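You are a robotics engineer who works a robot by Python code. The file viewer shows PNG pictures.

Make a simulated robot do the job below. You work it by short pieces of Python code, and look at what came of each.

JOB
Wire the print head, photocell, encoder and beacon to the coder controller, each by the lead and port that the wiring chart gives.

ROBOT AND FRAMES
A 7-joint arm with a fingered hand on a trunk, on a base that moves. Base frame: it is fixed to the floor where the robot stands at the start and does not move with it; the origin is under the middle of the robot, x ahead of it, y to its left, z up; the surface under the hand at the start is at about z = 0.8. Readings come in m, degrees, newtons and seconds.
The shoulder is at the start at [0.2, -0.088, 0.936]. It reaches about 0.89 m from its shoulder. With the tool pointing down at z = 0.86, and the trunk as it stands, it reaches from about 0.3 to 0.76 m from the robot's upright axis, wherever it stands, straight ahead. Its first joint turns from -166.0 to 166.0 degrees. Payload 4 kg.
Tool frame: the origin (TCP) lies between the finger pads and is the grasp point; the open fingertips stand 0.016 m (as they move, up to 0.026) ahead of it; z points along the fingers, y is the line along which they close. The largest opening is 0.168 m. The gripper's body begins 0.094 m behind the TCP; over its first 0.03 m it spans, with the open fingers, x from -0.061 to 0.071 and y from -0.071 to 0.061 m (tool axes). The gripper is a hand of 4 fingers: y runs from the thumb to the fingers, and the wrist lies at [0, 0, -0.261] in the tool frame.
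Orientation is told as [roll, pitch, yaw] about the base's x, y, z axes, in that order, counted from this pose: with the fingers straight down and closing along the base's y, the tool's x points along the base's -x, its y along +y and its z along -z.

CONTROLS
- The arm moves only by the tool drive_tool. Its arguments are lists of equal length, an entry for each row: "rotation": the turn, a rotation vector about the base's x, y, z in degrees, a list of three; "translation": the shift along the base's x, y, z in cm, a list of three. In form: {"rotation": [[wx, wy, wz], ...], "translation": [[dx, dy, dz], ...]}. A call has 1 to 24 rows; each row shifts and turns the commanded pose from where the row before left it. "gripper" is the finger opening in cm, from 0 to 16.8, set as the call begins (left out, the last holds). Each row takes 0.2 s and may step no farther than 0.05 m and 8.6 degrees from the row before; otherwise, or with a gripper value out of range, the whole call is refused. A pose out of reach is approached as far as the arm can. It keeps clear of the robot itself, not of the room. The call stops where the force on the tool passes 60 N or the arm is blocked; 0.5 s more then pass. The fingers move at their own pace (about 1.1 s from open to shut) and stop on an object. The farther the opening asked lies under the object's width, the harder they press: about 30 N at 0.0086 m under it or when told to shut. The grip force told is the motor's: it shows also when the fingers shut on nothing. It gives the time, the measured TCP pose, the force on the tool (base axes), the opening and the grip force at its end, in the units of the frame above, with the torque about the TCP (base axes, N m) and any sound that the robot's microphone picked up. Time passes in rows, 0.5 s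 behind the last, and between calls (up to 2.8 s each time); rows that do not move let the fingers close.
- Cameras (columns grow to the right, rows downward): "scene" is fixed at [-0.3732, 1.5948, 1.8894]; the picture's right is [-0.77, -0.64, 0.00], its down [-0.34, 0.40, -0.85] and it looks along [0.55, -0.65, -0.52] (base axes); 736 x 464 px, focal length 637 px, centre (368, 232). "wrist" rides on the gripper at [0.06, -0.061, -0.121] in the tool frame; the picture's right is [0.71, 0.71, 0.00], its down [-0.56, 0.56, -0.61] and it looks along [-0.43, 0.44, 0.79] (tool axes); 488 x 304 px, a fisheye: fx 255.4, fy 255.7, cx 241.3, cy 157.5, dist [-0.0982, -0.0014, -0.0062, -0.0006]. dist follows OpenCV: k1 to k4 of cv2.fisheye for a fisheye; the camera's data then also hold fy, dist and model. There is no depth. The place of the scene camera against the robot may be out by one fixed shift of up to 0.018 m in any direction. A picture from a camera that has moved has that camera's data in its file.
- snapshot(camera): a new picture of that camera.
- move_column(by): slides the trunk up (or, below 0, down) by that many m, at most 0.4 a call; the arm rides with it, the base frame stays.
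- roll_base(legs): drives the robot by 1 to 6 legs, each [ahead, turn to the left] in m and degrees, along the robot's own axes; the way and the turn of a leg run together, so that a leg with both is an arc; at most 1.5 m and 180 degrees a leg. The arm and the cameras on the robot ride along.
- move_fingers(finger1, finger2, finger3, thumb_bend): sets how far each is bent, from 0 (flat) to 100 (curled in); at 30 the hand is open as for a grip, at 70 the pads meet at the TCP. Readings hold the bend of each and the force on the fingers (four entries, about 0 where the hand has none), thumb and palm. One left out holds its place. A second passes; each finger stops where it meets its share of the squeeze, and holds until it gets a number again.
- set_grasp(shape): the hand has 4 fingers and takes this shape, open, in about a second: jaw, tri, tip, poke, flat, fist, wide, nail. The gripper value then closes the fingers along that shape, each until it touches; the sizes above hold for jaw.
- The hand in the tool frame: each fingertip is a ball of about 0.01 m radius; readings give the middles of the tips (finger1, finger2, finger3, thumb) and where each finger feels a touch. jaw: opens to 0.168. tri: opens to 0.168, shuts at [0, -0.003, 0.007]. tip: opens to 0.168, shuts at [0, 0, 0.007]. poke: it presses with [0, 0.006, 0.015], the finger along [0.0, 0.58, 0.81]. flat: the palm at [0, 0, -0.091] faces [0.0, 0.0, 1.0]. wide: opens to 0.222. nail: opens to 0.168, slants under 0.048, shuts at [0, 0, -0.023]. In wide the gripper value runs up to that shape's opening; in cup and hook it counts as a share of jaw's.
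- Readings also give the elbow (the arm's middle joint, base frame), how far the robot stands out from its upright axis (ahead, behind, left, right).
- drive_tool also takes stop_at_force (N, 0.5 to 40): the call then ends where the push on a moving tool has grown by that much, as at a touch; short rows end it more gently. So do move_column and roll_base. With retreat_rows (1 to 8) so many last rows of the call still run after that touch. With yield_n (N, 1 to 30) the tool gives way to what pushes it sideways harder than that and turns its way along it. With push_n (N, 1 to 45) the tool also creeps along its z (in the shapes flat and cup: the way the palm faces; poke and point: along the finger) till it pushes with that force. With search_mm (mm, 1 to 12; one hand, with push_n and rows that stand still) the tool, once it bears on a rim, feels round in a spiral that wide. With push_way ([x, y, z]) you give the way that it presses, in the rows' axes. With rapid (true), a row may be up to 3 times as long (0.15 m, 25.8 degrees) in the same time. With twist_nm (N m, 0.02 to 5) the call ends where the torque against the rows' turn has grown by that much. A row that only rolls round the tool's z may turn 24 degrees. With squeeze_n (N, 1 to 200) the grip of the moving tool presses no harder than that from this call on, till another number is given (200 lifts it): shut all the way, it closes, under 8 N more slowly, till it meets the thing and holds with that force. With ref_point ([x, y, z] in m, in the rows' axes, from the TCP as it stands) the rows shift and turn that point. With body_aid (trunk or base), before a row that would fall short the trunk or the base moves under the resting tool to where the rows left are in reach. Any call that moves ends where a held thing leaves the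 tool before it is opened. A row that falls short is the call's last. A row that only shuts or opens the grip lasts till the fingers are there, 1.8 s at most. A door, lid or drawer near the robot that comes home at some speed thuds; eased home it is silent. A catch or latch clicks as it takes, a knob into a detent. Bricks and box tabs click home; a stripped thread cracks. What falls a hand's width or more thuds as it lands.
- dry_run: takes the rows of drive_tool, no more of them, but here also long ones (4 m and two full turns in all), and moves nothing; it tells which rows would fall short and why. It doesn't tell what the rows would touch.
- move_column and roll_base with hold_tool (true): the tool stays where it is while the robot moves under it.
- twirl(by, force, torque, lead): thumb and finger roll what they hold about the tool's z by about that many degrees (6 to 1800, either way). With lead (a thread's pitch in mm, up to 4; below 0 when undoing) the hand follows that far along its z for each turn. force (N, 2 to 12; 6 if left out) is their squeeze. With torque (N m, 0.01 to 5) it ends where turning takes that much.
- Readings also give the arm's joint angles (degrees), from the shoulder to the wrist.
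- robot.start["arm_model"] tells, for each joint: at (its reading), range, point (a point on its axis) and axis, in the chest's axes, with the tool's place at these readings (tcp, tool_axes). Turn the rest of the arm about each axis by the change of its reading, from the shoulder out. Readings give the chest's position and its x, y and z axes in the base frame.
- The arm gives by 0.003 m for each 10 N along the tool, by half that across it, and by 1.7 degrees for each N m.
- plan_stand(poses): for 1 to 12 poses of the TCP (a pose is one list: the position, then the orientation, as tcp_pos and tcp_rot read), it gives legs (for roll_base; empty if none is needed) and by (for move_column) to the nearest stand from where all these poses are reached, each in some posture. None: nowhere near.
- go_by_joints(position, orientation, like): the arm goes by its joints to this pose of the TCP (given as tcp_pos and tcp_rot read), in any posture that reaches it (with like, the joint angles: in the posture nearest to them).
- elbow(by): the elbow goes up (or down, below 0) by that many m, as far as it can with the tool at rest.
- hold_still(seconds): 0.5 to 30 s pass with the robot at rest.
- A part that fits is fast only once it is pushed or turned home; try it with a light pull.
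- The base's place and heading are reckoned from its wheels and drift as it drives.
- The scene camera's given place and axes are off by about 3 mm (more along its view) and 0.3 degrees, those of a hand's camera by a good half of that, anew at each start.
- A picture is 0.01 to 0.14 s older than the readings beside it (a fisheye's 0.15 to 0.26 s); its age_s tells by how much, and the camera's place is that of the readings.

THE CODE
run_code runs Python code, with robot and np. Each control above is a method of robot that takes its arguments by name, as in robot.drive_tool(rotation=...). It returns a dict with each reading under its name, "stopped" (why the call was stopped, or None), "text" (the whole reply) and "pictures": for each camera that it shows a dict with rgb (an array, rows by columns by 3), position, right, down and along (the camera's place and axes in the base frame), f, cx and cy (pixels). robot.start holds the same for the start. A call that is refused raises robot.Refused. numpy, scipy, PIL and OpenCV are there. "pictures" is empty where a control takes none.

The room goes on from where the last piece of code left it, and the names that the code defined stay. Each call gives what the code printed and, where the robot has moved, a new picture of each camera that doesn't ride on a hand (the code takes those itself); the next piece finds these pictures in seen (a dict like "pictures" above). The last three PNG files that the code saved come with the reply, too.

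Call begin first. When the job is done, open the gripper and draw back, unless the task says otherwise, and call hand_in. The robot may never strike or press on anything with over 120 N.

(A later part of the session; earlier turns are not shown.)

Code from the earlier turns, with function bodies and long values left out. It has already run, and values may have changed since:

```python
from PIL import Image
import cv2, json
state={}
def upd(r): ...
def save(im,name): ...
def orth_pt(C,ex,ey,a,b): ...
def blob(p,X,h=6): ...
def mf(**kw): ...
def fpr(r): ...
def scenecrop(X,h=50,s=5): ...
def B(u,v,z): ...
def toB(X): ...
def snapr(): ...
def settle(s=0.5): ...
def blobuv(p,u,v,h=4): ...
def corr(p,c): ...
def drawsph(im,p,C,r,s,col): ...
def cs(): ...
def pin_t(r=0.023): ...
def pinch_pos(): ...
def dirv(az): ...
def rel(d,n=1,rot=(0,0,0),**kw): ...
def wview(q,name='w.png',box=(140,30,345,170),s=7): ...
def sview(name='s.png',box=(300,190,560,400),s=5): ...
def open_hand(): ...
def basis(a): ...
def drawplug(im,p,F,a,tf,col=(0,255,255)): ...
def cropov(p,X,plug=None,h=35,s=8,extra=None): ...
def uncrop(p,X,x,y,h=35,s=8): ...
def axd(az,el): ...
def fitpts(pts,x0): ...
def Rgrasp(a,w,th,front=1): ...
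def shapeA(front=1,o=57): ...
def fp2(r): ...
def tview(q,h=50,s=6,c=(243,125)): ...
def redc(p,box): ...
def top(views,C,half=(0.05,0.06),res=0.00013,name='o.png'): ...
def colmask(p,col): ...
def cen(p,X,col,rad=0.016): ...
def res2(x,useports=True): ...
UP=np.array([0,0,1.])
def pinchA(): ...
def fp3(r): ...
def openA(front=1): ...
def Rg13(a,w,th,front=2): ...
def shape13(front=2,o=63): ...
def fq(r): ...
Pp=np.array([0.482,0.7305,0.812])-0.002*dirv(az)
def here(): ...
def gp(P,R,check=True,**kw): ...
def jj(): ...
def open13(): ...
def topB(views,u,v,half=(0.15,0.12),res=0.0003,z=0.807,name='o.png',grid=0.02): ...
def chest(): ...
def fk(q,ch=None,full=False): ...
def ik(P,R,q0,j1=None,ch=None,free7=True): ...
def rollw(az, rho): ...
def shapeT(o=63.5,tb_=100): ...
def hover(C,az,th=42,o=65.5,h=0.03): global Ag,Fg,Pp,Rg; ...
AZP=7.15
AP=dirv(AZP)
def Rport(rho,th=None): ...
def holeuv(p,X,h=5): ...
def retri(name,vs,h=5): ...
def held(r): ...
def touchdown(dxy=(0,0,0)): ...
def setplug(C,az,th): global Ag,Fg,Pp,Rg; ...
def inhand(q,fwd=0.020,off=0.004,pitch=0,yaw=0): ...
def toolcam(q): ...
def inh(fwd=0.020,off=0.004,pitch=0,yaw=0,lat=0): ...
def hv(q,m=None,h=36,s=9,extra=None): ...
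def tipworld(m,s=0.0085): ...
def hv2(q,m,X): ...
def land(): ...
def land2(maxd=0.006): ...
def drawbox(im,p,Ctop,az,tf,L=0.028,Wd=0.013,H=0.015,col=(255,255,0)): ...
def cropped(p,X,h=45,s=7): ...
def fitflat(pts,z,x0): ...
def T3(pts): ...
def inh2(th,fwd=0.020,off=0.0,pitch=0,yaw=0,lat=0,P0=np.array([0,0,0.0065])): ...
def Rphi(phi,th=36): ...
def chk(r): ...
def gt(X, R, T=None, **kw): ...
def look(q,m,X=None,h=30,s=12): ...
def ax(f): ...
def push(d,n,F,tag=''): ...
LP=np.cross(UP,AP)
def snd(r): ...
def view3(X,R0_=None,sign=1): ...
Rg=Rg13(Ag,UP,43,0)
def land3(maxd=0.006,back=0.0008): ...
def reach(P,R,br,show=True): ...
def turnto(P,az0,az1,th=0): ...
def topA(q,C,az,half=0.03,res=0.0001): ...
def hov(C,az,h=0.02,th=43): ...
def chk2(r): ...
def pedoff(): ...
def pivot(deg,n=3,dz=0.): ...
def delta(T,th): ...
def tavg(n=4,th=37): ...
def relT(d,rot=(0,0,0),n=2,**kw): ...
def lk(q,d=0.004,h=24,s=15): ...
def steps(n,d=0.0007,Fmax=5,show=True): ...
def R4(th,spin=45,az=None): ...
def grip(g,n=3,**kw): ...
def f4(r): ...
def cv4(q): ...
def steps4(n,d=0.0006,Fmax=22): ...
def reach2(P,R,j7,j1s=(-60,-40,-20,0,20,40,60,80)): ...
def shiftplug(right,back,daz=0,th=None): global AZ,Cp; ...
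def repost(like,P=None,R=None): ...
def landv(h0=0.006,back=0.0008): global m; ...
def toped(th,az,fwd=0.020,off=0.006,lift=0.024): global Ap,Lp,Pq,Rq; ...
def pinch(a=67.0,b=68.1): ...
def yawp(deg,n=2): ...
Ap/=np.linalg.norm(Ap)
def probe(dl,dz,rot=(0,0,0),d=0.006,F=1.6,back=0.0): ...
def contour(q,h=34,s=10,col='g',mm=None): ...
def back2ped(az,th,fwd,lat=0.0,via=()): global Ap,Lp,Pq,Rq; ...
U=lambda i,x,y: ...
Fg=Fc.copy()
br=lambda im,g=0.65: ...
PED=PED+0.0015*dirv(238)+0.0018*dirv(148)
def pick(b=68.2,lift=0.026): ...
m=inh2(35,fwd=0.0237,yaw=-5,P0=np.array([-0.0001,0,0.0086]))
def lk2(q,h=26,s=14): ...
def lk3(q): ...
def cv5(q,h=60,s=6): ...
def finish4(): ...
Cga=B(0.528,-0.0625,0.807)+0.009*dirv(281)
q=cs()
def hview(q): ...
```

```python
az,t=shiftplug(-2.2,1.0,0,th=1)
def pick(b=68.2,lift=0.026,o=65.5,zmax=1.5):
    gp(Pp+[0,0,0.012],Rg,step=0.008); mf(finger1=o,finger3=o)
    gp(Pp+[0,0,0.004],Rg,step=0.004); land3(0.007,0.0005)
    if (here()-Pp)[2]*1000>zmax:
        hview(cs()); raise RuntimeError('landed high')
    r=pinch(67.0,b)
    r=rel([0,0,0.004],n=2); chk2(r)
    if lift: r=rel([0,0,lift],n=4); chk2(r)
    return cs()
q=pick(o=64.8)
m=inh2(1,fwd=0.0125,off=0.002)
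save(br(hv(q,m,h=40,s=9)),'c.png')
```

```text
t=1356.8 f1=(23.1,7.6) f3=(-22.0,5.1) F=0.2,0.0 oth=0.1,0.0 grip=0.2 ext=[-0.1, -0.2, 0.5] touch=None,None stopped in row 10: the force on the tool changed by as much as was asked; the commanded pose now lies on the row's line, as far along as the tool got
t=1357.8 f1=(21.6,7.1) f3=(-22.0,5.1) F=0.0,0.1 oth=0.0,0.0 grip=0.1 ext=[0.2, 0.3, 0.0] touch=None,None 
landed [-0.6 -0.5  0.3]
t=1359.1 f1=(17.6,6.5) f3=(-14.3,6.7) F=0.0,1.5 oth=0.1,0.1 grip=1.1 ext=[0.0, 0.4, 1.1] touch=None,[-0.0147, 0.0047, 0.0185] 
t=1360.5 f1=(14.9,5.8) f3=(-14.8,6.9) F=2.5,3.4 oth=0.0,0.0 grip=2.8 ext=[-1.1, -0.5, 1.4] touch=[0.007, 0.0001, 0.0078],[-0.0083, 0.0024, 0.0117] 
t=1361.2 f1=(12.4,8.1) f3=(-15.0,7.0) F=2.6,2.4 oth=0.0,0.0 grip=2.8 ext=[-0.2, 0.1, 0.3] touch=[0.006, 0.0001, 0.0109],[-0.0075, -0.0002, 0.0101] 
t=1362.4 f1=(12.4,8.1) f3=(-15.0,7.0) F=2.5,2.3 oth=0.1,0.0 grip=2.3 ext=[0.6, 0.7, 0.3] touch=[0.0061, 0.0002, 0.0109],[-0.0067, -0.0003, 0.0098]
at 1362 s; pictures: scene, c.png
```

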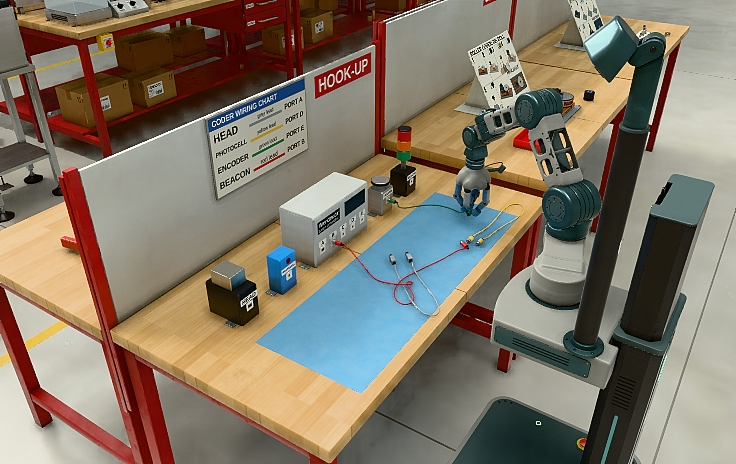

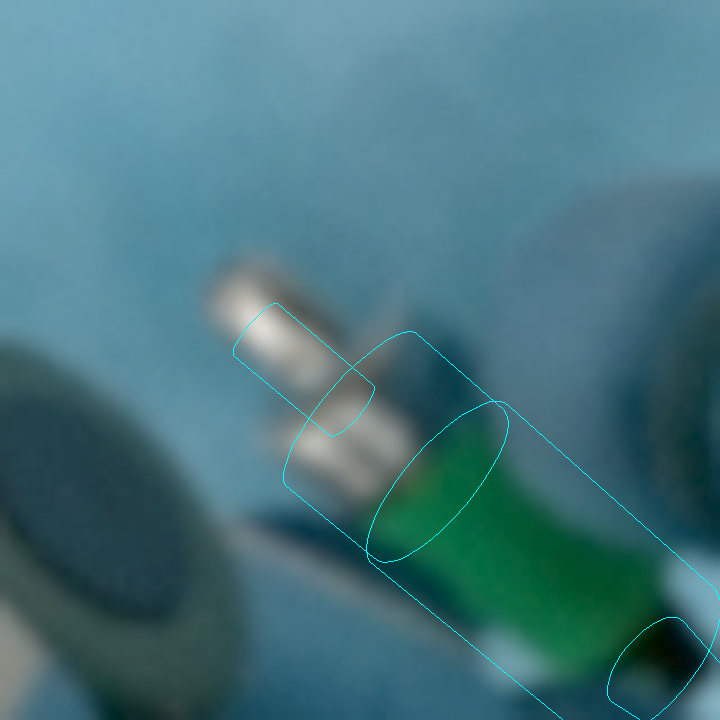

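```python
for u,v,a in [(0.525,-0.04,240),(0.54,0.03,190),(0.58,0.11,150),(0.63,0.19,130),(0.645,0.245,140)]:
    r=gp(B(u,v,0.846),Rg13(dirv(a),UP,2,0),step=0.02,rstep=7); chk2(r)
jj(); settle(); q=cs(); m=inh2(2,fwd=0.015,off=0.004)
save(br(np.hstack([hv(q,m,h=40,s=9),cv2.resize(topA(q,PED,146.5,0.04),(720,720))])),'c.png'); p=sview('s.png',box=(360,180,500,290),s=8)
```

```text
t=1364.0 f1=(12.4,8.1) f3=(-15.0,7.0) F=2.5,2.4 oth=0.1,0.0 grip=2.9 ext=[0.0, 0.7, 0.9] touch=[0.0057, -0.0005, 0.0106],[-0.0069, 0.0001, 0.0107] 
t=1366.0 f1=(12.4,8.1) f3=(-15.0,7.0) F=2.4,2.4 oth=0.1,0.1 grip=2.2 ext=[-1.2, 0.5, -0.7] touch=[0.0065, 0.0005, 0.0111],[-0.0071, -0.0008, 0.0098] 
t=1367.7 f1=(12.4,8.1) f3=(-15.0,7.0) F=2.4,2.4 oth=0.0,0.0 grip=2.3 ext=[-1.0, -1.1, -0.3] touch=[0.0064, -0.0004, 0.0106],[-0.0074, 0.0002, 0.0097] 
t=1369.1 f1=(12.4,8.1) f3=(-13.5,6.6) F=2.4,2.4 oth=0.0,0.0 grip=1.9 ext=[-0.1, 0.1, -0.3] touch=[0.0053, 0.0001, 0.0107],[-0.0063, -0.0006, 0.0099] 
t=1370.2 f1=(12.4,8.1) f3=(-13.5,6.6) F=2.3,2.3 oth=0.0,0.0 grip=2.3 ext=[-0.5, 0.3, 0.4] touch=[0.0062, -0.0002, 0.0114],[-0.0073, -0.0002, 0.011] 
J [30.2, -36.3, 28.1, 104.3, -2.2, 48.9, 54.6] elbow [0.3912, 0.2584, 1.2808] pinchB [0.6451 0.2445 0.8456]
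at 1371 s; pictures: scene, c.png, s.png
```

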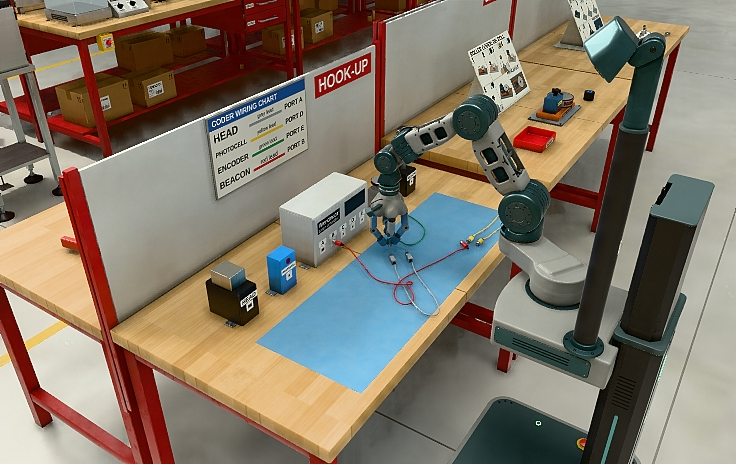

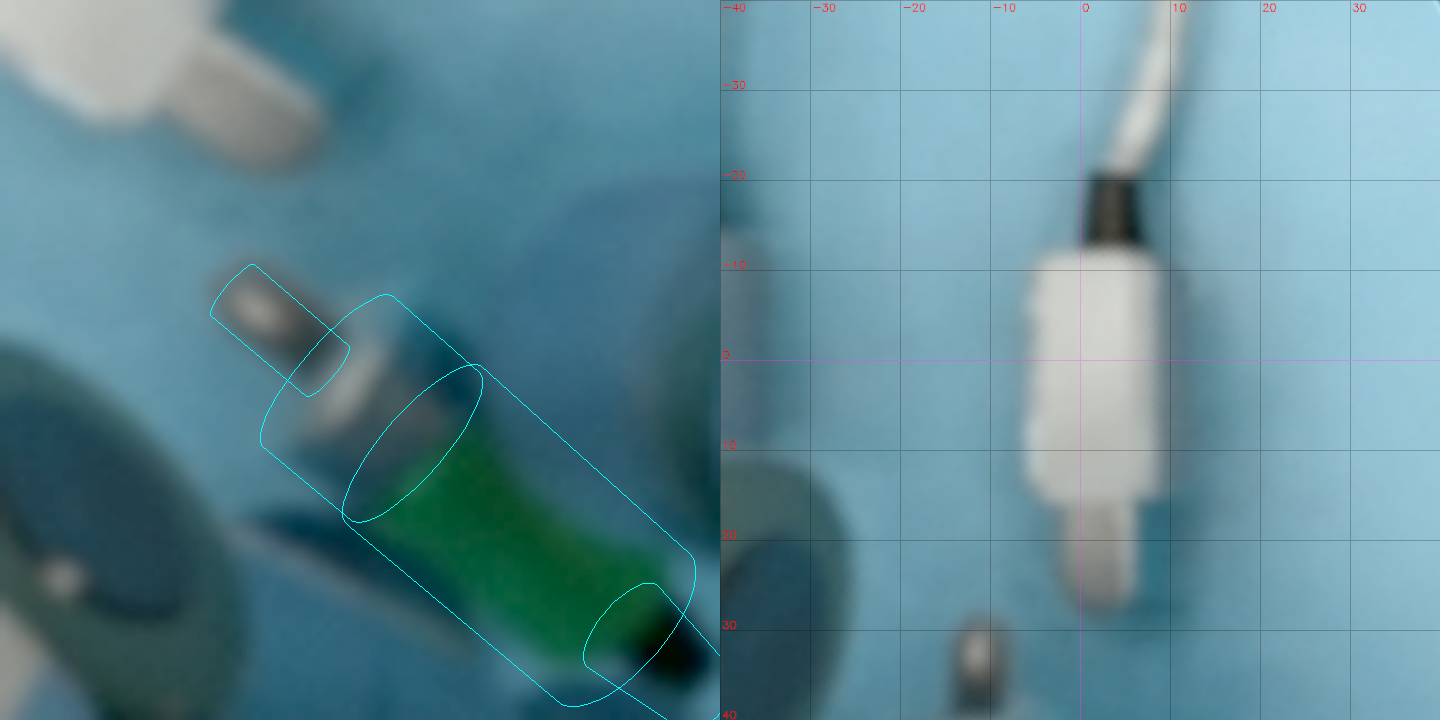

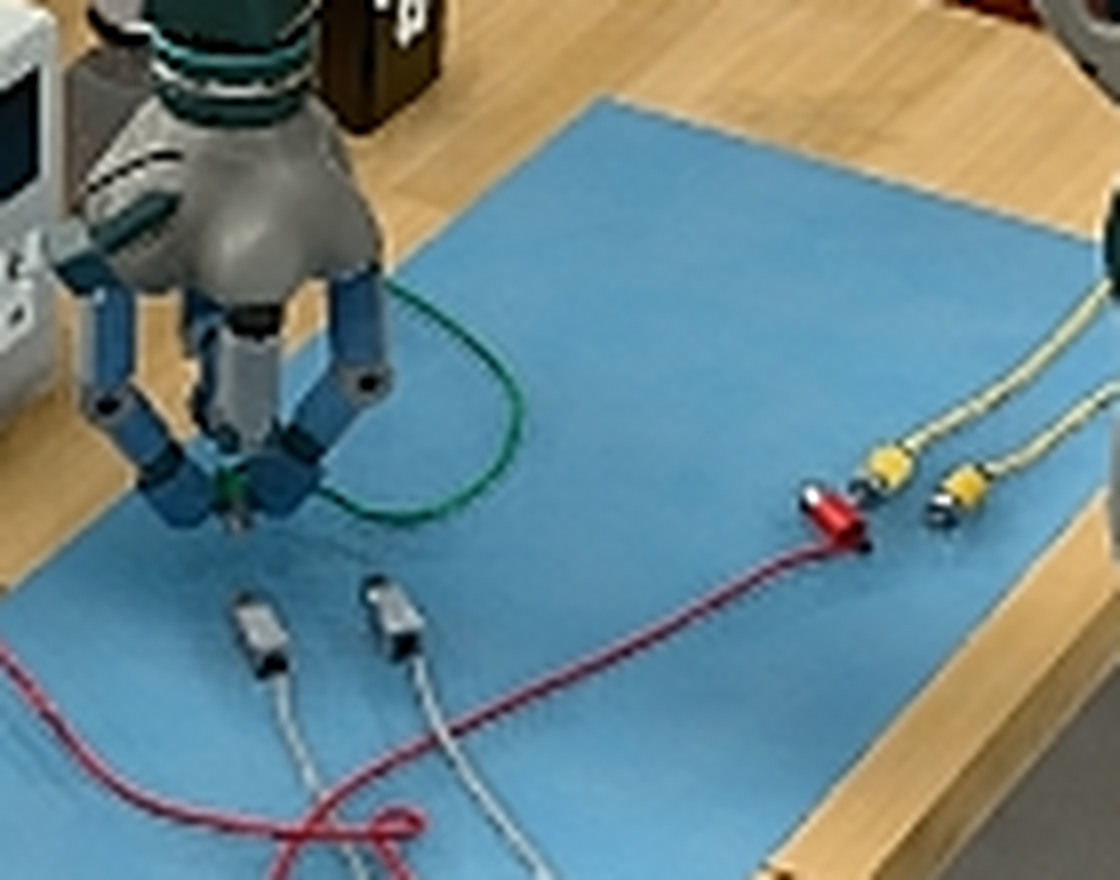

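```python
PED=PED+0.001*dirv(56.5)-0.001*dirv(146.5)
toped(2,146,fwd=0.0145,off=0.0045,lift=0.0001)
q=cs(); m=inh2(2,fwd=0.0145,off=0.0045)
save(br(np.hstack([hv(q,m,h=40,s=9),cv2.resize(topA(q,PED,146,0.04),(720,720))])),'c.png'); p=sview('s.png',box=(360,200,460,290),s=9)
```

```text
t=1371.2 f1=(12.4,8.1) f3=(-13.5,6.6) F=2.4,2.4 oth=0.1,0.1 grip=2.7 ext=[-0.6, -0.1, -0.1] touch=[0.0062, 0.0002, 0.0106],[-0.007, 0.0, 0.0104] 
t=1372.3 f1=(12.4,8.1) f3=(-13.5,6.6) F=2.4,2.4 oth=0.0,0.1 grip=2.7 ext=[0.2, 0.4, -0.4] touch=[0.0066, 0.0004, 0.011],[-0.0074, 0.0002, 0.0106] 
t=1374.2 f1=(12.4,8.1) f3=(-13.5,6.6) F=2.9,2.9 oth=0.0,0.0 grip=2.8 ext=[-0.8, 0.3, -0.2] touch=[0.0056, 0.0003, 0.011],[-0.0072, 0.0002, 0.0095] stopped in row 7: the force on the tool changed by as much as was asked; the commanded pose now lies on the row's line, as far along as the tool got
ped [ 2.  -0.8  5.2]
at 1374 s; pictures: scene, c.png, s.png
```

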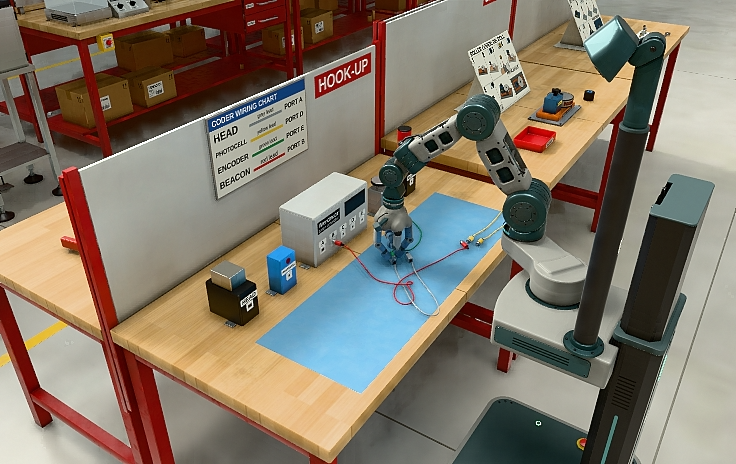

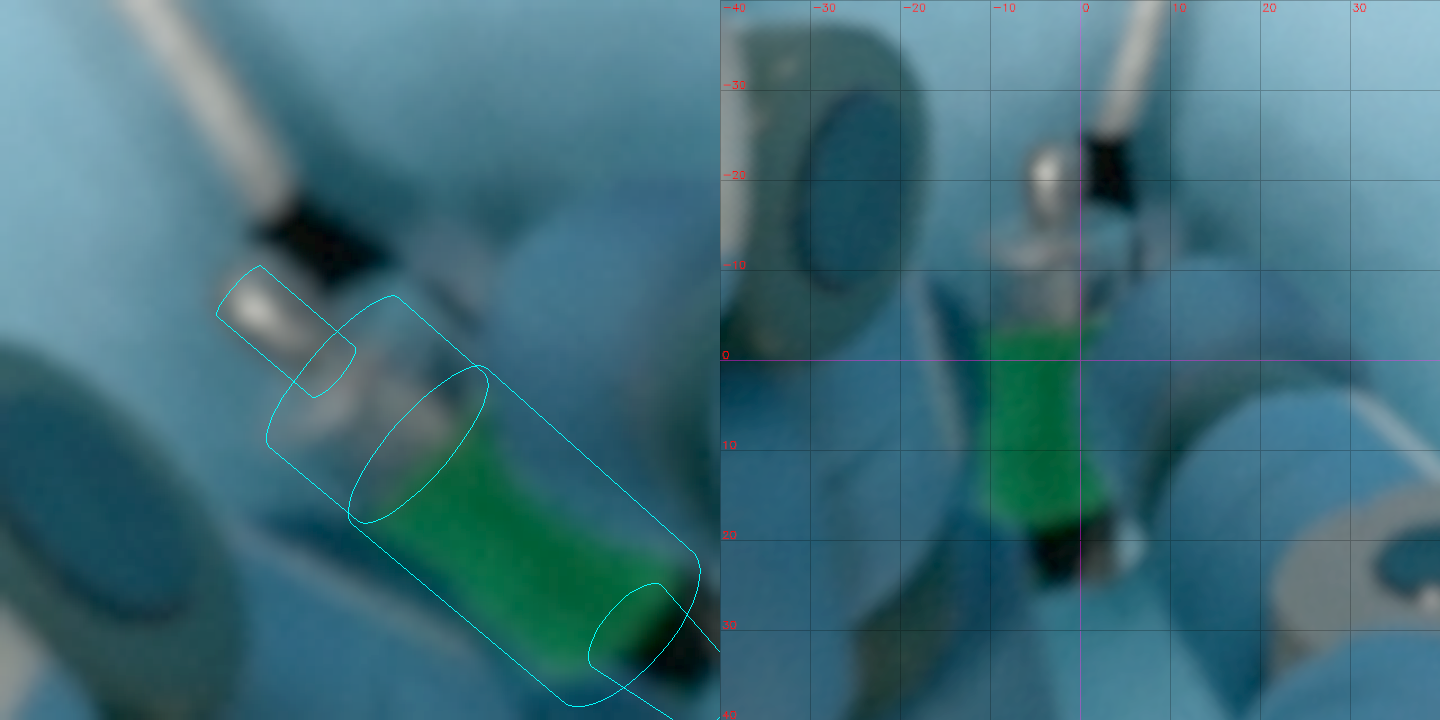

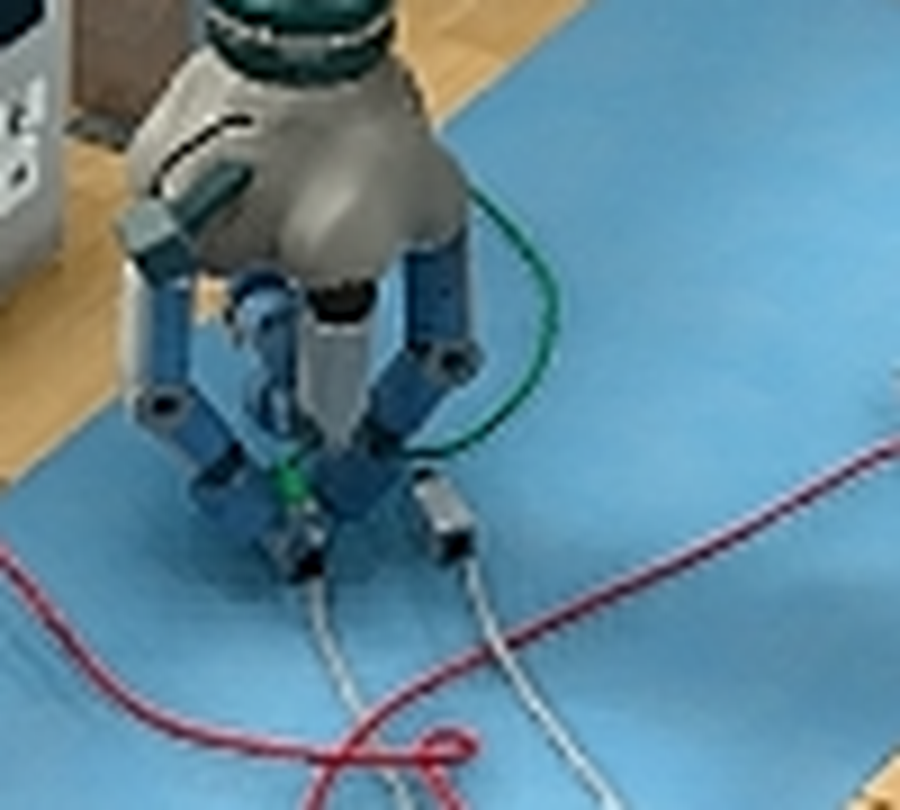

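```python
def pivot2(deg,n,d):
    ax_=np.cross(UP,np.cross(state['R'][:,0],UP)); ax_/=np.linalg.norm(ax_); rv=ax_*deg
    return upd(robot.drive_tool(rotation=[list(rv/n)]*n,translation=[list(np.array(d)*100/n)]*n,ref_point=list(state['R']@np.array([0,0,0.0068]))))
r=mf(finger1=66.9,finger3=66.9); fq(r)
r=pivot2(16,2,-0.0065*Ap+[0,0,-0.0048]); fq(r); print(pedoff()); qa=cs()
r=pivot(17,n=2,dz=0); fq(r); print(pedoff())
r=mf(finger1=68.3,finger3=68.3); fq(r); T=tavg(3,35); q=cs(); print(pedoff())
m=inh2(35,fwd=0.0215,off=0)
save(br(np.hstack([hv(qa,inh2(18,fwd=0.0215),h=40,s=9),hv(q,m,h=40,s=9)])),'c.png')
```

```text
t=1375.0 f1=(18.0,7.0) f3=(-17.9,6.8) F=0.1,0.0 oth=0.0,0.0 grip=0.2 ext=[-0.7, -0.7, -0.8] touch=None,None 
t=1375.9 f1=(17.1,7.9) f3=(-17.9,6.8) F=0.1,0.0 oth=0.0,0.0 grip=0.1 ext=[0.1, 0.1, 0.3] touch=None,None 
[-2.7 -1.6  0.8]
t=1376.8 f1=(17.1,7.9) f3=(-17.9,6.8) F=0.1,0.1 oth=0.0,0.1 grip=0.0 ext=[0.7, -0.3, -0.9] touch=None,None 
[-4.8 -0.2 -0.1]
t=1377.8 f1=(15.1,7.5) f3=(-13.3,7.9) F=4.0,4.3 oth=0.1,0.0 grip=4.0 ext=[-0.2, -0.8, 0.1] touch=[0.0077, -0.0003, 0.007],[-0.0062, 0.0002, 0.0075] 
t=1379.4 f1=(15.1,7.5) f3=(-13.3,7.9) F=4.6,4.8 oth=0.0,0.0 grip=4.6 ext=[0.2, -0.4, 0.9] touch=[0.007, -0.0006, 0.0072],[-0.0056, -0.0001, 0.0082] 
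touch mean [ 7.13  0.3   6.93 -6.57  0.17  8.2 ] tipz 7.7 shallow~ 0.0
[-4.  -0.7  0.2]
at 1379 s; pictures: scene, c.png
```

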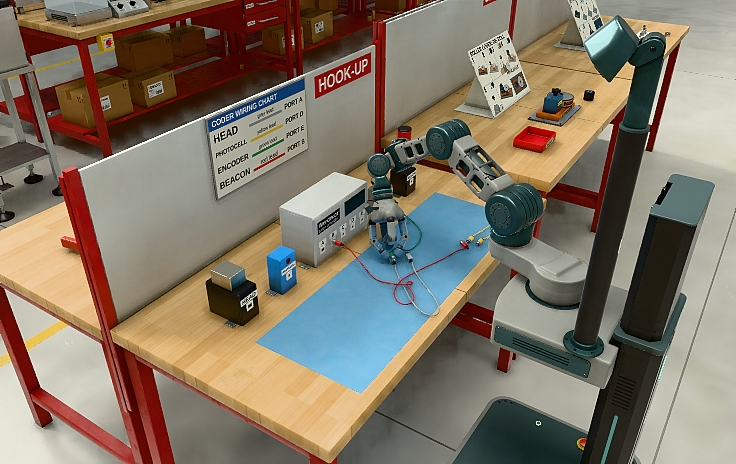

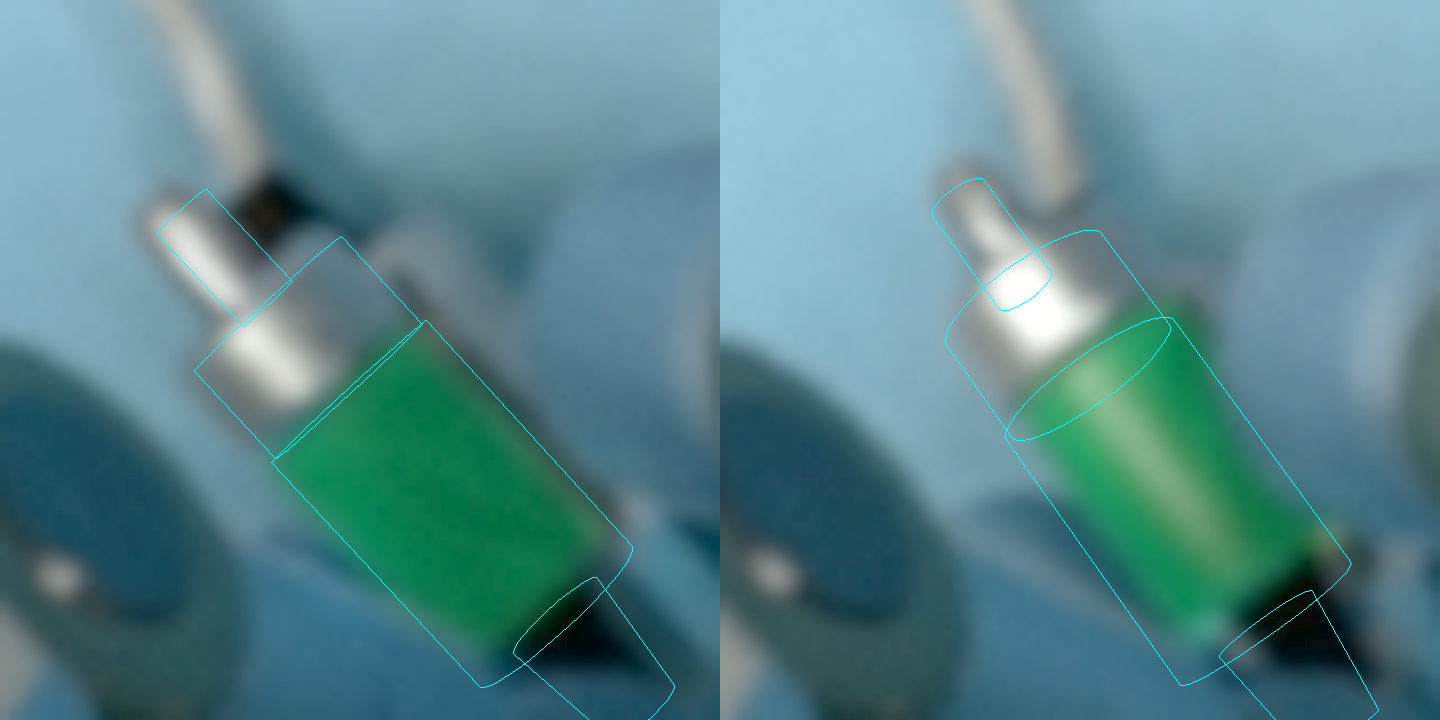

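```python
r=mf(finger1=69.5,finger3=69.5); fq(r)
r=rel([0,0,0.004],n=2); chk2(r); r=rel([0,0,0.035],n=3); chk2(r); jj()
XE=B(0.7815,0.186,0.849)
for rho in (0,10,20,30):
    R_=Rport(rho,35); print(rho,reach2(XE-0.031*AP,R_,160.))
print(reach2(XE-0.031*AP,Rport(0,35),-160.))
```

```text
t=1380.3 f1=(13.6,7.9) f3=(-13.3,7.9) F=8.3,7.9 oth=0.1,0.0 grip=7.8 ext=[0.6, -0.8, 3.2] touch=[0.0068, -0.0004, 0.0073],[-0.0078, -0.0002, 0.008] 
t=1381.0 f1=(13.6,7.9) f3=(-13.3,7.9) F=7.3,7.4 oth=0.0,0.0 grip=7.7 ext=[-0.1, 0.3, -0.5] touch=[0.0068, 0.0003, 0.008],[-0.0076, -0.0001, 0.0091] 
t=1382.1 f1=(13.6,7.9) f3=(-13.3,7.9) F=7.5,7.4 oth=0.1,0.0 grip=7.3 ext=[0.3, 0.2, 0.4] touch=[0.0071, 0.0007, 0.0071],[-0.0072, 0.0002, 0.0082] 
J [9.1, 10.4, 59.1, 65.3, -82.9, 77.7, 100.1] elbow [0.4941, 0.2276, 1.17] pinchB [0.6154 0.2731 0.8536]
0 [[-60, 94, 47, 82, -21, 20, 157], [-40, 73, 37, 101, -19, 11, 155], [-20, 49, 29, 115, -16, 4, 157], [0, 19, 24, 123, -11, -1, 163], [20, -12, 24, 124, -5, -2, 173], [40, -42, 28, 117, 1, 0, 181], [60, -68, 35, 104, 4, 7, 186], [80, -90, 45, 85, 5, 15, 186]]
10 [[-60, 88, 43, 90, -9, 12, 152], [-40, 67, 34, 107, -8, 4, 153], [-20, 40, 27, 120, -4, -2, 157], [0, 10, 23, 126, 2, -5, 166], [20, -22, 24, 125, 9, -4, 176], [40, -51, 29, 116, 14, 1, 183], [60, -76, 37, 101, 17, 9, 184], [80, -96, 47, 82, 18, 17, 182]]
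20 [[-60, 82, 41, 95, 2, 4, 150], [-40, 59, 33, 111, 4, -4, 153], [-20, 31, 27, 122, 9, -8, 160], [0, 0, 25, 127, 16, -8, 170], [20, -32, 27, 124, 23, -4, 180], [40, -60, 33, 113, 27, 3, 184], [60, -83, 41, 98, 29, 11, 182], [80, -103, 52, 77, 30, 20, 177]]
30 [[-60, 76, 42, 98, 13, -4, 150], [-40, 51, 35, 114, 17, -10, 155], [-20, 22, 30, 124, 23, -12, 165], [0, -10, 29, 126, 30, -9, 176], [20, -41, 32, 121, 36, -3, 182], [40, -67, 38, 109, 39, 5, 183], [60, -89, 47, 92, 41, 13, 179], [80, -108, 59, 68, 43, 22, 170]]
[[-60, 94, 47, 82, -21, 20, -203], [-40, 73, 37, 101, -19, 11, -205], [-20, 49, 29, 115, -16, 4, -203], [0, 19, 24, 123, -11, -1, -197], [20, -12, 24, 124, -5, -2, -187], [40, -42, 28, 117, 1, 0, -179], [60, -68, 35, 104, 4, 7, -174], [80, -90, 45, 85, 5, 15, -174]]
at 1382 s; pictures: scene
```

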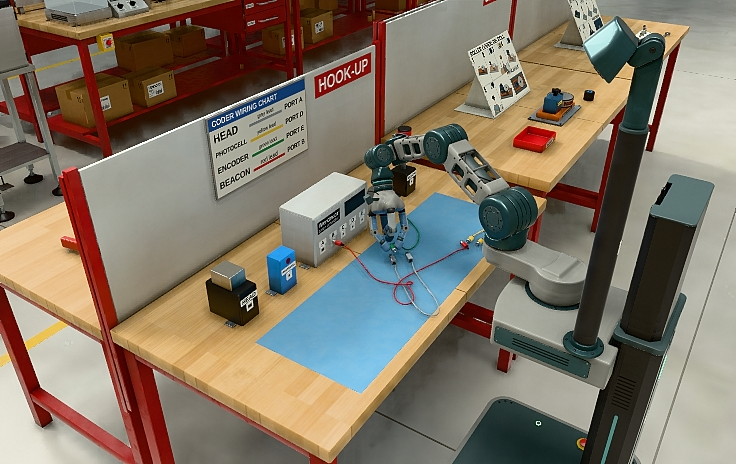

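```python
for u,v,a in [(0.63,0.255,115),(0.65,0.235,80),(0.67,0.21,45),(0.70,0.19,20)]:
    r=gp(B(u,v,0.86),Rg13(dirv(a),UP,35,0),step=0.02,rstep=7); chk2(r); jj()
m=inh2(35,fwd=0.0222,yaw=-1.5,P0=np.array([0.0002,0,0.008])); Tt=m[0]+0.009*m[1]
XH=XE.copy(); XB=XH.copy()
Ri=Rg13(dirv(AZP+1.5),UP,35,0)
chk2(gt(XH-0.03*AP,Ri,step=0.01)); settle(); qa=cs(); jj()
save(br(np.hstack([hv(qa,m,h=40,s=9),cropov(qa,XH-0.01*AP,None,h=40,s=9,extra=[XH])]),0.8),'c.png')
```

```text
t=1383.5 f1=(13.6,7.9) f3=(-13.3,7.9) F=7.4,7.2 oth=0.0,0.0 grip=6.9 ext=[-0.2, -0.4, 0.0] touch=[0.0076, -0.0002, 0.008],[-0.0076, -0.0005, 0.0083] 
J [33.8, -15.2, 45.9, 87.0, -56.9, 57.1, 99.5] elbow [0.4448, 0.1691, 1.2247] pinchB [0.6291 0.2559 0.8586]
t=1385.2 f1=(13.6,7.9) f3=(-13.3,7.9) F=7.4,7.4 oth=0.0,0.0 grip=7.1 ext=[1.4, -0.5, -0.5] touch=[0.0066, -0.0005, 0.008],[-0.0073, -0.0002, 0.0076] 
J [37.8, -15.9, 31.9, 111.0, -42.3, 32.2, 109.1] elbow [0.3942, 0.1615, 1.2726] pinchB [0.6499 0.2337 0.8606]
t=1386.9 f1=(13.6,7.9) f3=(-14.7,8.9) F=7.4,7.2 oth=0.0,0.0 grip=7.1 ext=[-0.1, -0.1, 0.2] touch=[0.0066, 0.0, 0.0081],[-0.0072, 0.0001, 0.0081] 
J [33.1, -12.0, 20.4, 129.6, -30.2, 8.9, 131.0] elbow [0.3561, 0.185, 1.3029] pinchB [0.6698 0.2108 0.8607]
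t=1388.1 f1=(13.6,7.9) f3=(-14.7,8.9) F=7.3,7.3 oth=0.0,0.0 grip=7.7 ext=[-0.3, 0.2, -0.4] touch=[0.0064, 0.0008, 0.0081],[-0.0074, 0.0, 0.0073] 
J [23.0, -6.5, 16.8, 133.4, -16.9, -1.3, 154.4] elbow [0.3545, 0.2272, 1.3129] pinchB [0.6989 0.1886 0.862 ]
t=1389.0 f1=(13.6,7.9) f3=(-14.7,8.9) F=7.4,7.3 oth=0.0,0.0 grip=7.5 ext=[1.0, -0.2, -0.5] touch=[0.0072, -0.0003, 0.0082],[-0.0075, 0.0003, 0.0078] 
J [15.7, -3.6, 20.1, 131.8, -8.2, -6.2, 166.9] elbow [0.3756, 0.2539, 1.303] pinchB [0.7214 0.1883 0.8474]
at 1390 s; pictures: scene, c.png
```

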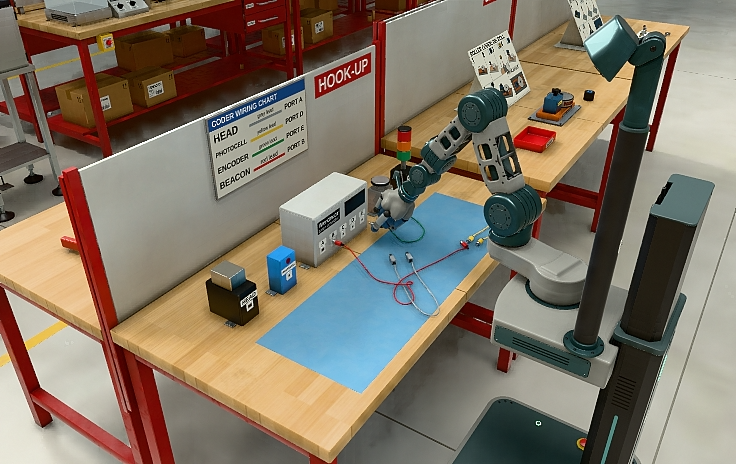

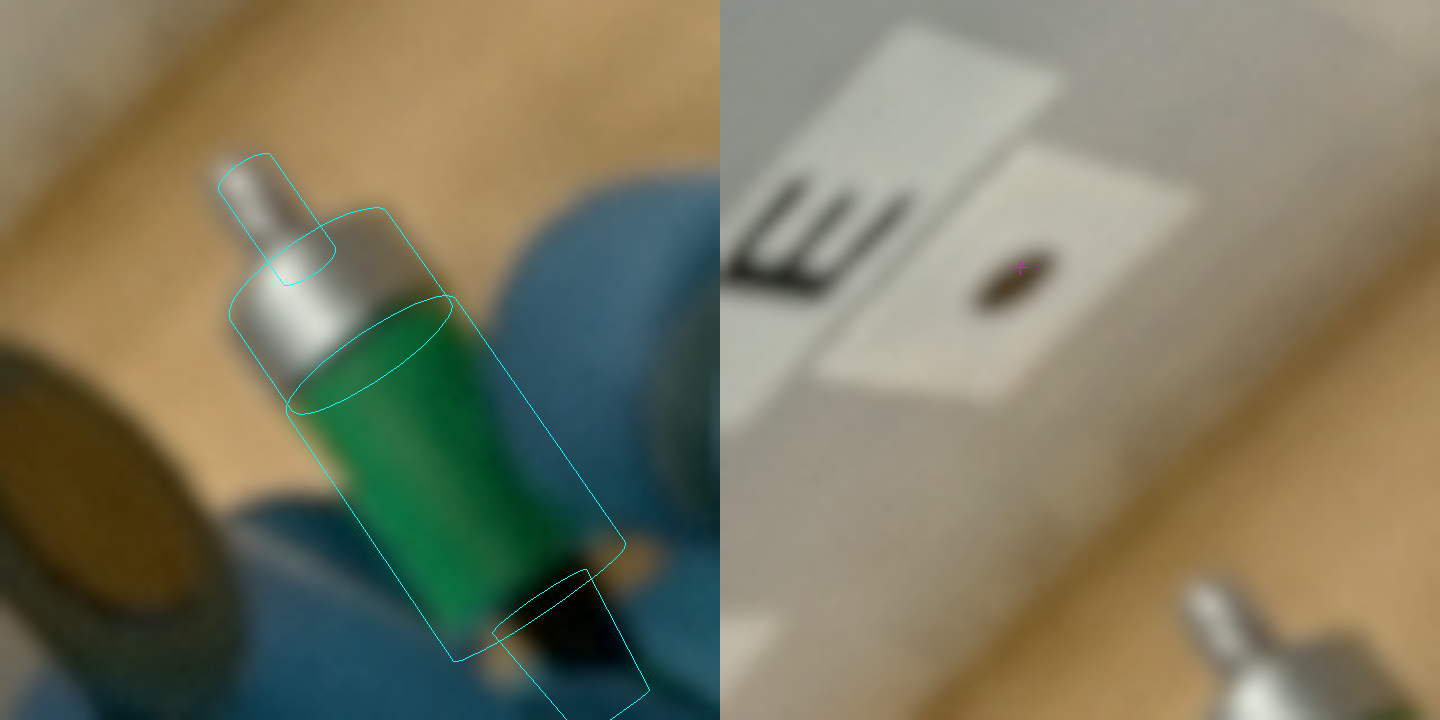

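```python
XH=XH+0.0009*LP-0.0008*AP; XB=XH.copy()
chk2(gt(XH-0.014*AP,Ri,step=0.006)); settle(); qa=cs()
chk2(gt(XH-0.006*AP,Ri,step=0.004)); settle(); qb=cs(); jj()
print(ax((state['p']+state['R']@Tt-XH)*1000))
save(np.hstack([lk2(qa),lk2(qb)]),'c.png')
```

```text
t=1390.4 f1=(13.6,7.9) f3=(-14.7,8.9) F=7.4,7.2 oth=0.1,0.0 grip=7.5 ext=[-0.1, 0.0, 0.1] touch=[0.0068, 0.0002, 0.0078],[-0.0069, 0.0, 0.0083] 
t=1392.0 f1=(13.6,7.9) f3=(-14.7,8.9) F=7.2,7.3 oth=0.0,0.1 grip=7.3 ext=[0.0, -0.1, 0.0] touch=[0.0067, 0.0, 0.0086],[-0.0072, -0.0004, 0.0072] 
J [14.8, -3.0, 22.6, 126.2, -8.0, -2.9, 168.3] elbow [0.388, 0.2537, 1.2944] pinchB [0.7438 0.1884 0.851 ]
[-5.35  1.66  1.54]
at 1392 s; pictures: scene, c.png
```

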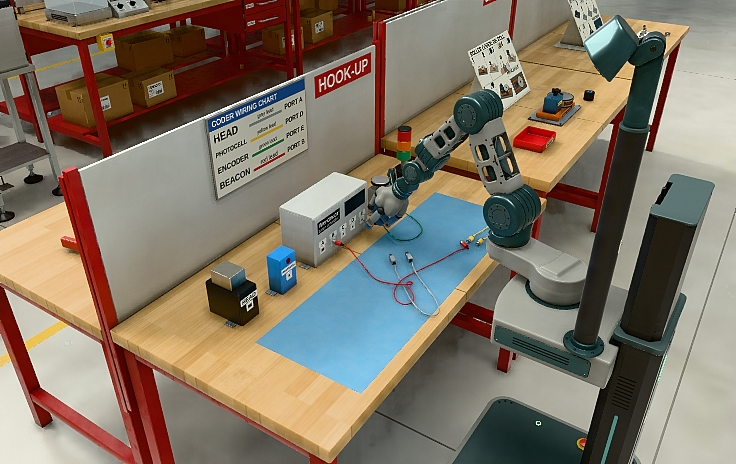

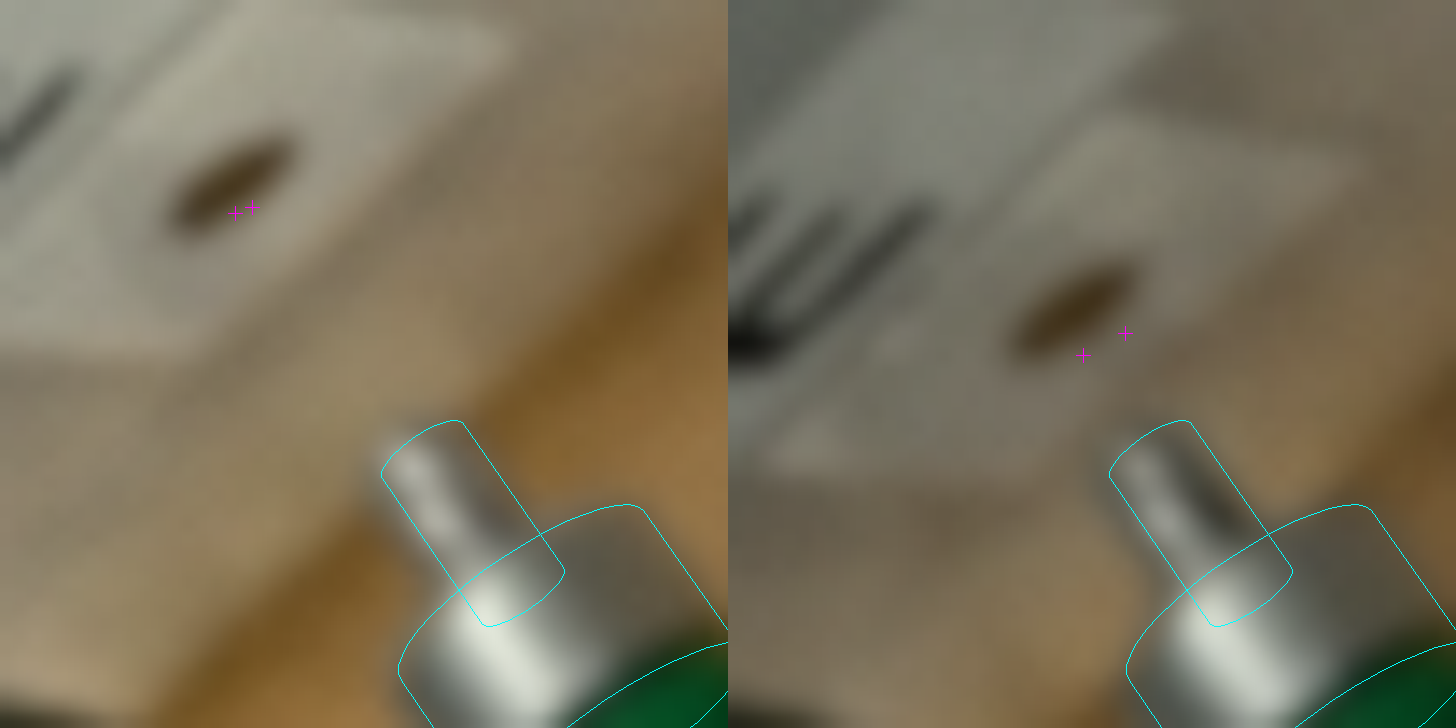

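```python
XH=XH+0.0013*AP-0.0005*LP; XB=XH.copy()
r=rel(-0.0008*LP+0.004*AP,n=3); settle(); qa=cs(); print(ax((state['p']+state['R']@Tt-XH)*1000))
r=steps(11,d=0.0006,Fmax=2.8); settle(); qb=cs()
save(np.hstack([lk2(qa),lk2(qb)]),'c.png')
```

```text
[-2.91 -0.22  0.24]
0 [-2.91 -0.22  0.14] [0.22 0.17 0.5 ] 7.3 7.3 [0.0074, -0.0009, 0.0079] [-0.006, 0.0011, 0.0081] []
1 [-2.11 -0.22  1.54] [ 0.07 -1.02 -0.6 ] 7.3 7.2 [0.0074, 0.0002, 0.0076] [-0.0068, -0.0012, 0.008] []
2 [-2.21 -0.21  1.44] [ 0.3  -0.84  0.7 ] 7.3 7.3 [0.0072, 0.0004, 0.008] [-0.0071, -0.0003, 0.0089] []
3 [-1.08 -0.85  0.84] [-0.56 -0.43  0.4 ] 7.3 7.4 [0.0064, 0.0003, 0.0086] [-0.0072, -0.0004, 0.008] []
4 [-0.46  0.08  0.44] [-0.82  1.51  0.6 ] 7.1 7.4 [0.0072, 0.0001, 0.0082] [-0.0072, 0.0001, 0.0086] []
5 [0.   0.52 0.34] [-0.56  0.37 -0.4 ] 7.4 7.2 [0.0064, -0.0001, 0.008] [-0.0072, -0.0001, 0.0085] []
6 [0.   0.52 0.44] [-0.73 -0.21 -0.1 ] 7.4 7.2 [0.0064, 0.0007, 0.0083] [-0.0072, -0.0003, 0.0079] []
7 [ 2.02 -0.15  0.22] [-2.06  0.46  0.6 ] 7.5 7.6 [0.0074, -0.0004, 0.0076] [-0.0063, 0.0005, 0.0082] []
8 [ 2.51 -0.31  0.32] [-2.68  0.34 -0.4 ] 7.6 7.6 [0.0072, 0.0003, 0.0082] [-0.0068, 0.0007, 0.0084] []
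9 [ 2.51 -0.31  0.32] [-3.    0.17 -0.3 ] 7.5 7.7 [0.0075, 0.0002, 0.008] [-0.0074, -0.0003, 0.0078] []
at 1398 s; pictures: scene, c.png
```

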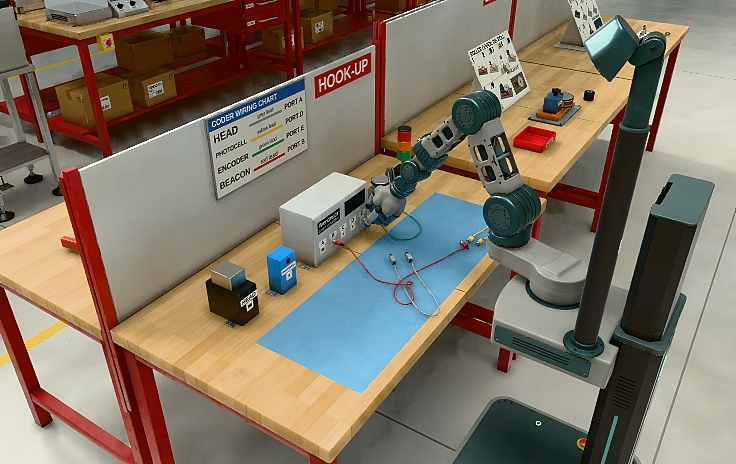

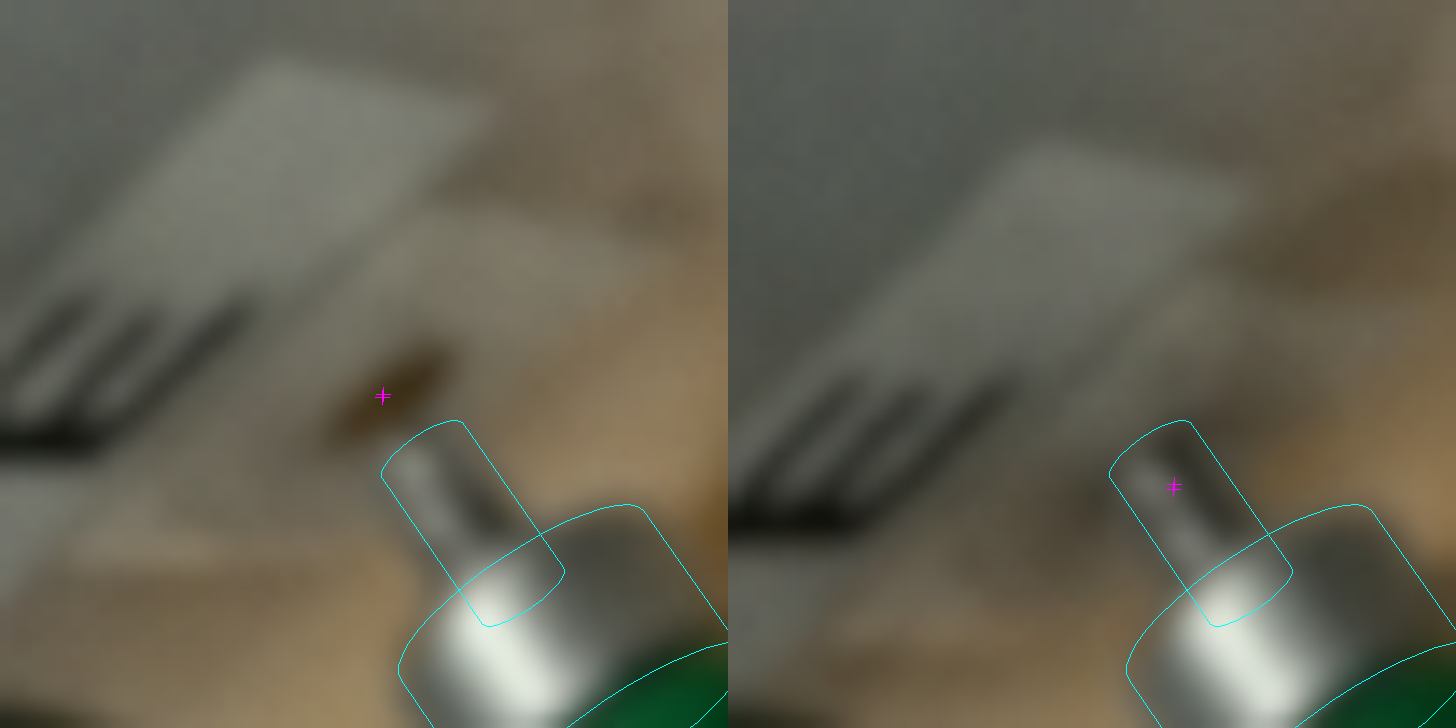

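```python
r=steps(12,d=0.0005,Fmax=6.3); r=settle(); print(ax(r['mean force'])); fq(r); qb=cs(); lk3(qb)
```

```text
0 [3.02 0.53 0.32] [-3.42  0.03  1.2 ] 7.7 7.7 [0.0072, 0.0002, 0.008] [-0.0072, 0.0, 0.0078] []
1 [3.31 0.59 0.15] [-5.16  0.65 -0.5 ] 7.8 7.6 [0.0067, 0.0001, 0.0076] [-0.0071, -0.0001, 0.008] []
2 [ 3.43  0.68 -0.05] [-4.91  0.21  0.1 ] 8.0 7.8 [0.0069, 0.0004, 0.0082] [-0.0074, 0.0008, 0.009] []
3 [ 3.54  0.77 -0.15] [-3.91  0.19 -0.3 ] 7.9 7.8 [0.0074, 0.0007, 0.008] [-0.0067, -0.0003, 0.0077] []
4 [ 2.97 -0.57  1.15] [-5.27  0.56  0.3 ] 7.9 8.0 [0.0071, 0.0003, 0.0085] [-0.0075, 0.0001, 0.0083] []
5 [ 2.88 -0.46  0.95] [-4.65 -0.12 -0.4 ] 8.0 7.9 [0.0066, 0.0, 0.0081] [-0.007, 0.0004, 0.0078] []
6 [ 3.51 -0.09 -0.31] [-6.77 -0.16 -0.2 ] 8.2 8.2 [0.0064, 0.0003, 0.0082] [-0.0062, 0.0006, 0.0076] []
[-6.63 -0.26 -0.61]
t=1401.6 f1=(13.3,8.4) f3=(-15.2,8.1) F=8.1,8.2 oth=0.1,0.0 grip=8.4 ext=[-6.9, -0.6, -0.5] touch=[0.0075, 0.0002, 0.008],[-0.0077, -0.0007, 0.0086]
at 1402 s; pictures: scene, c.png
```

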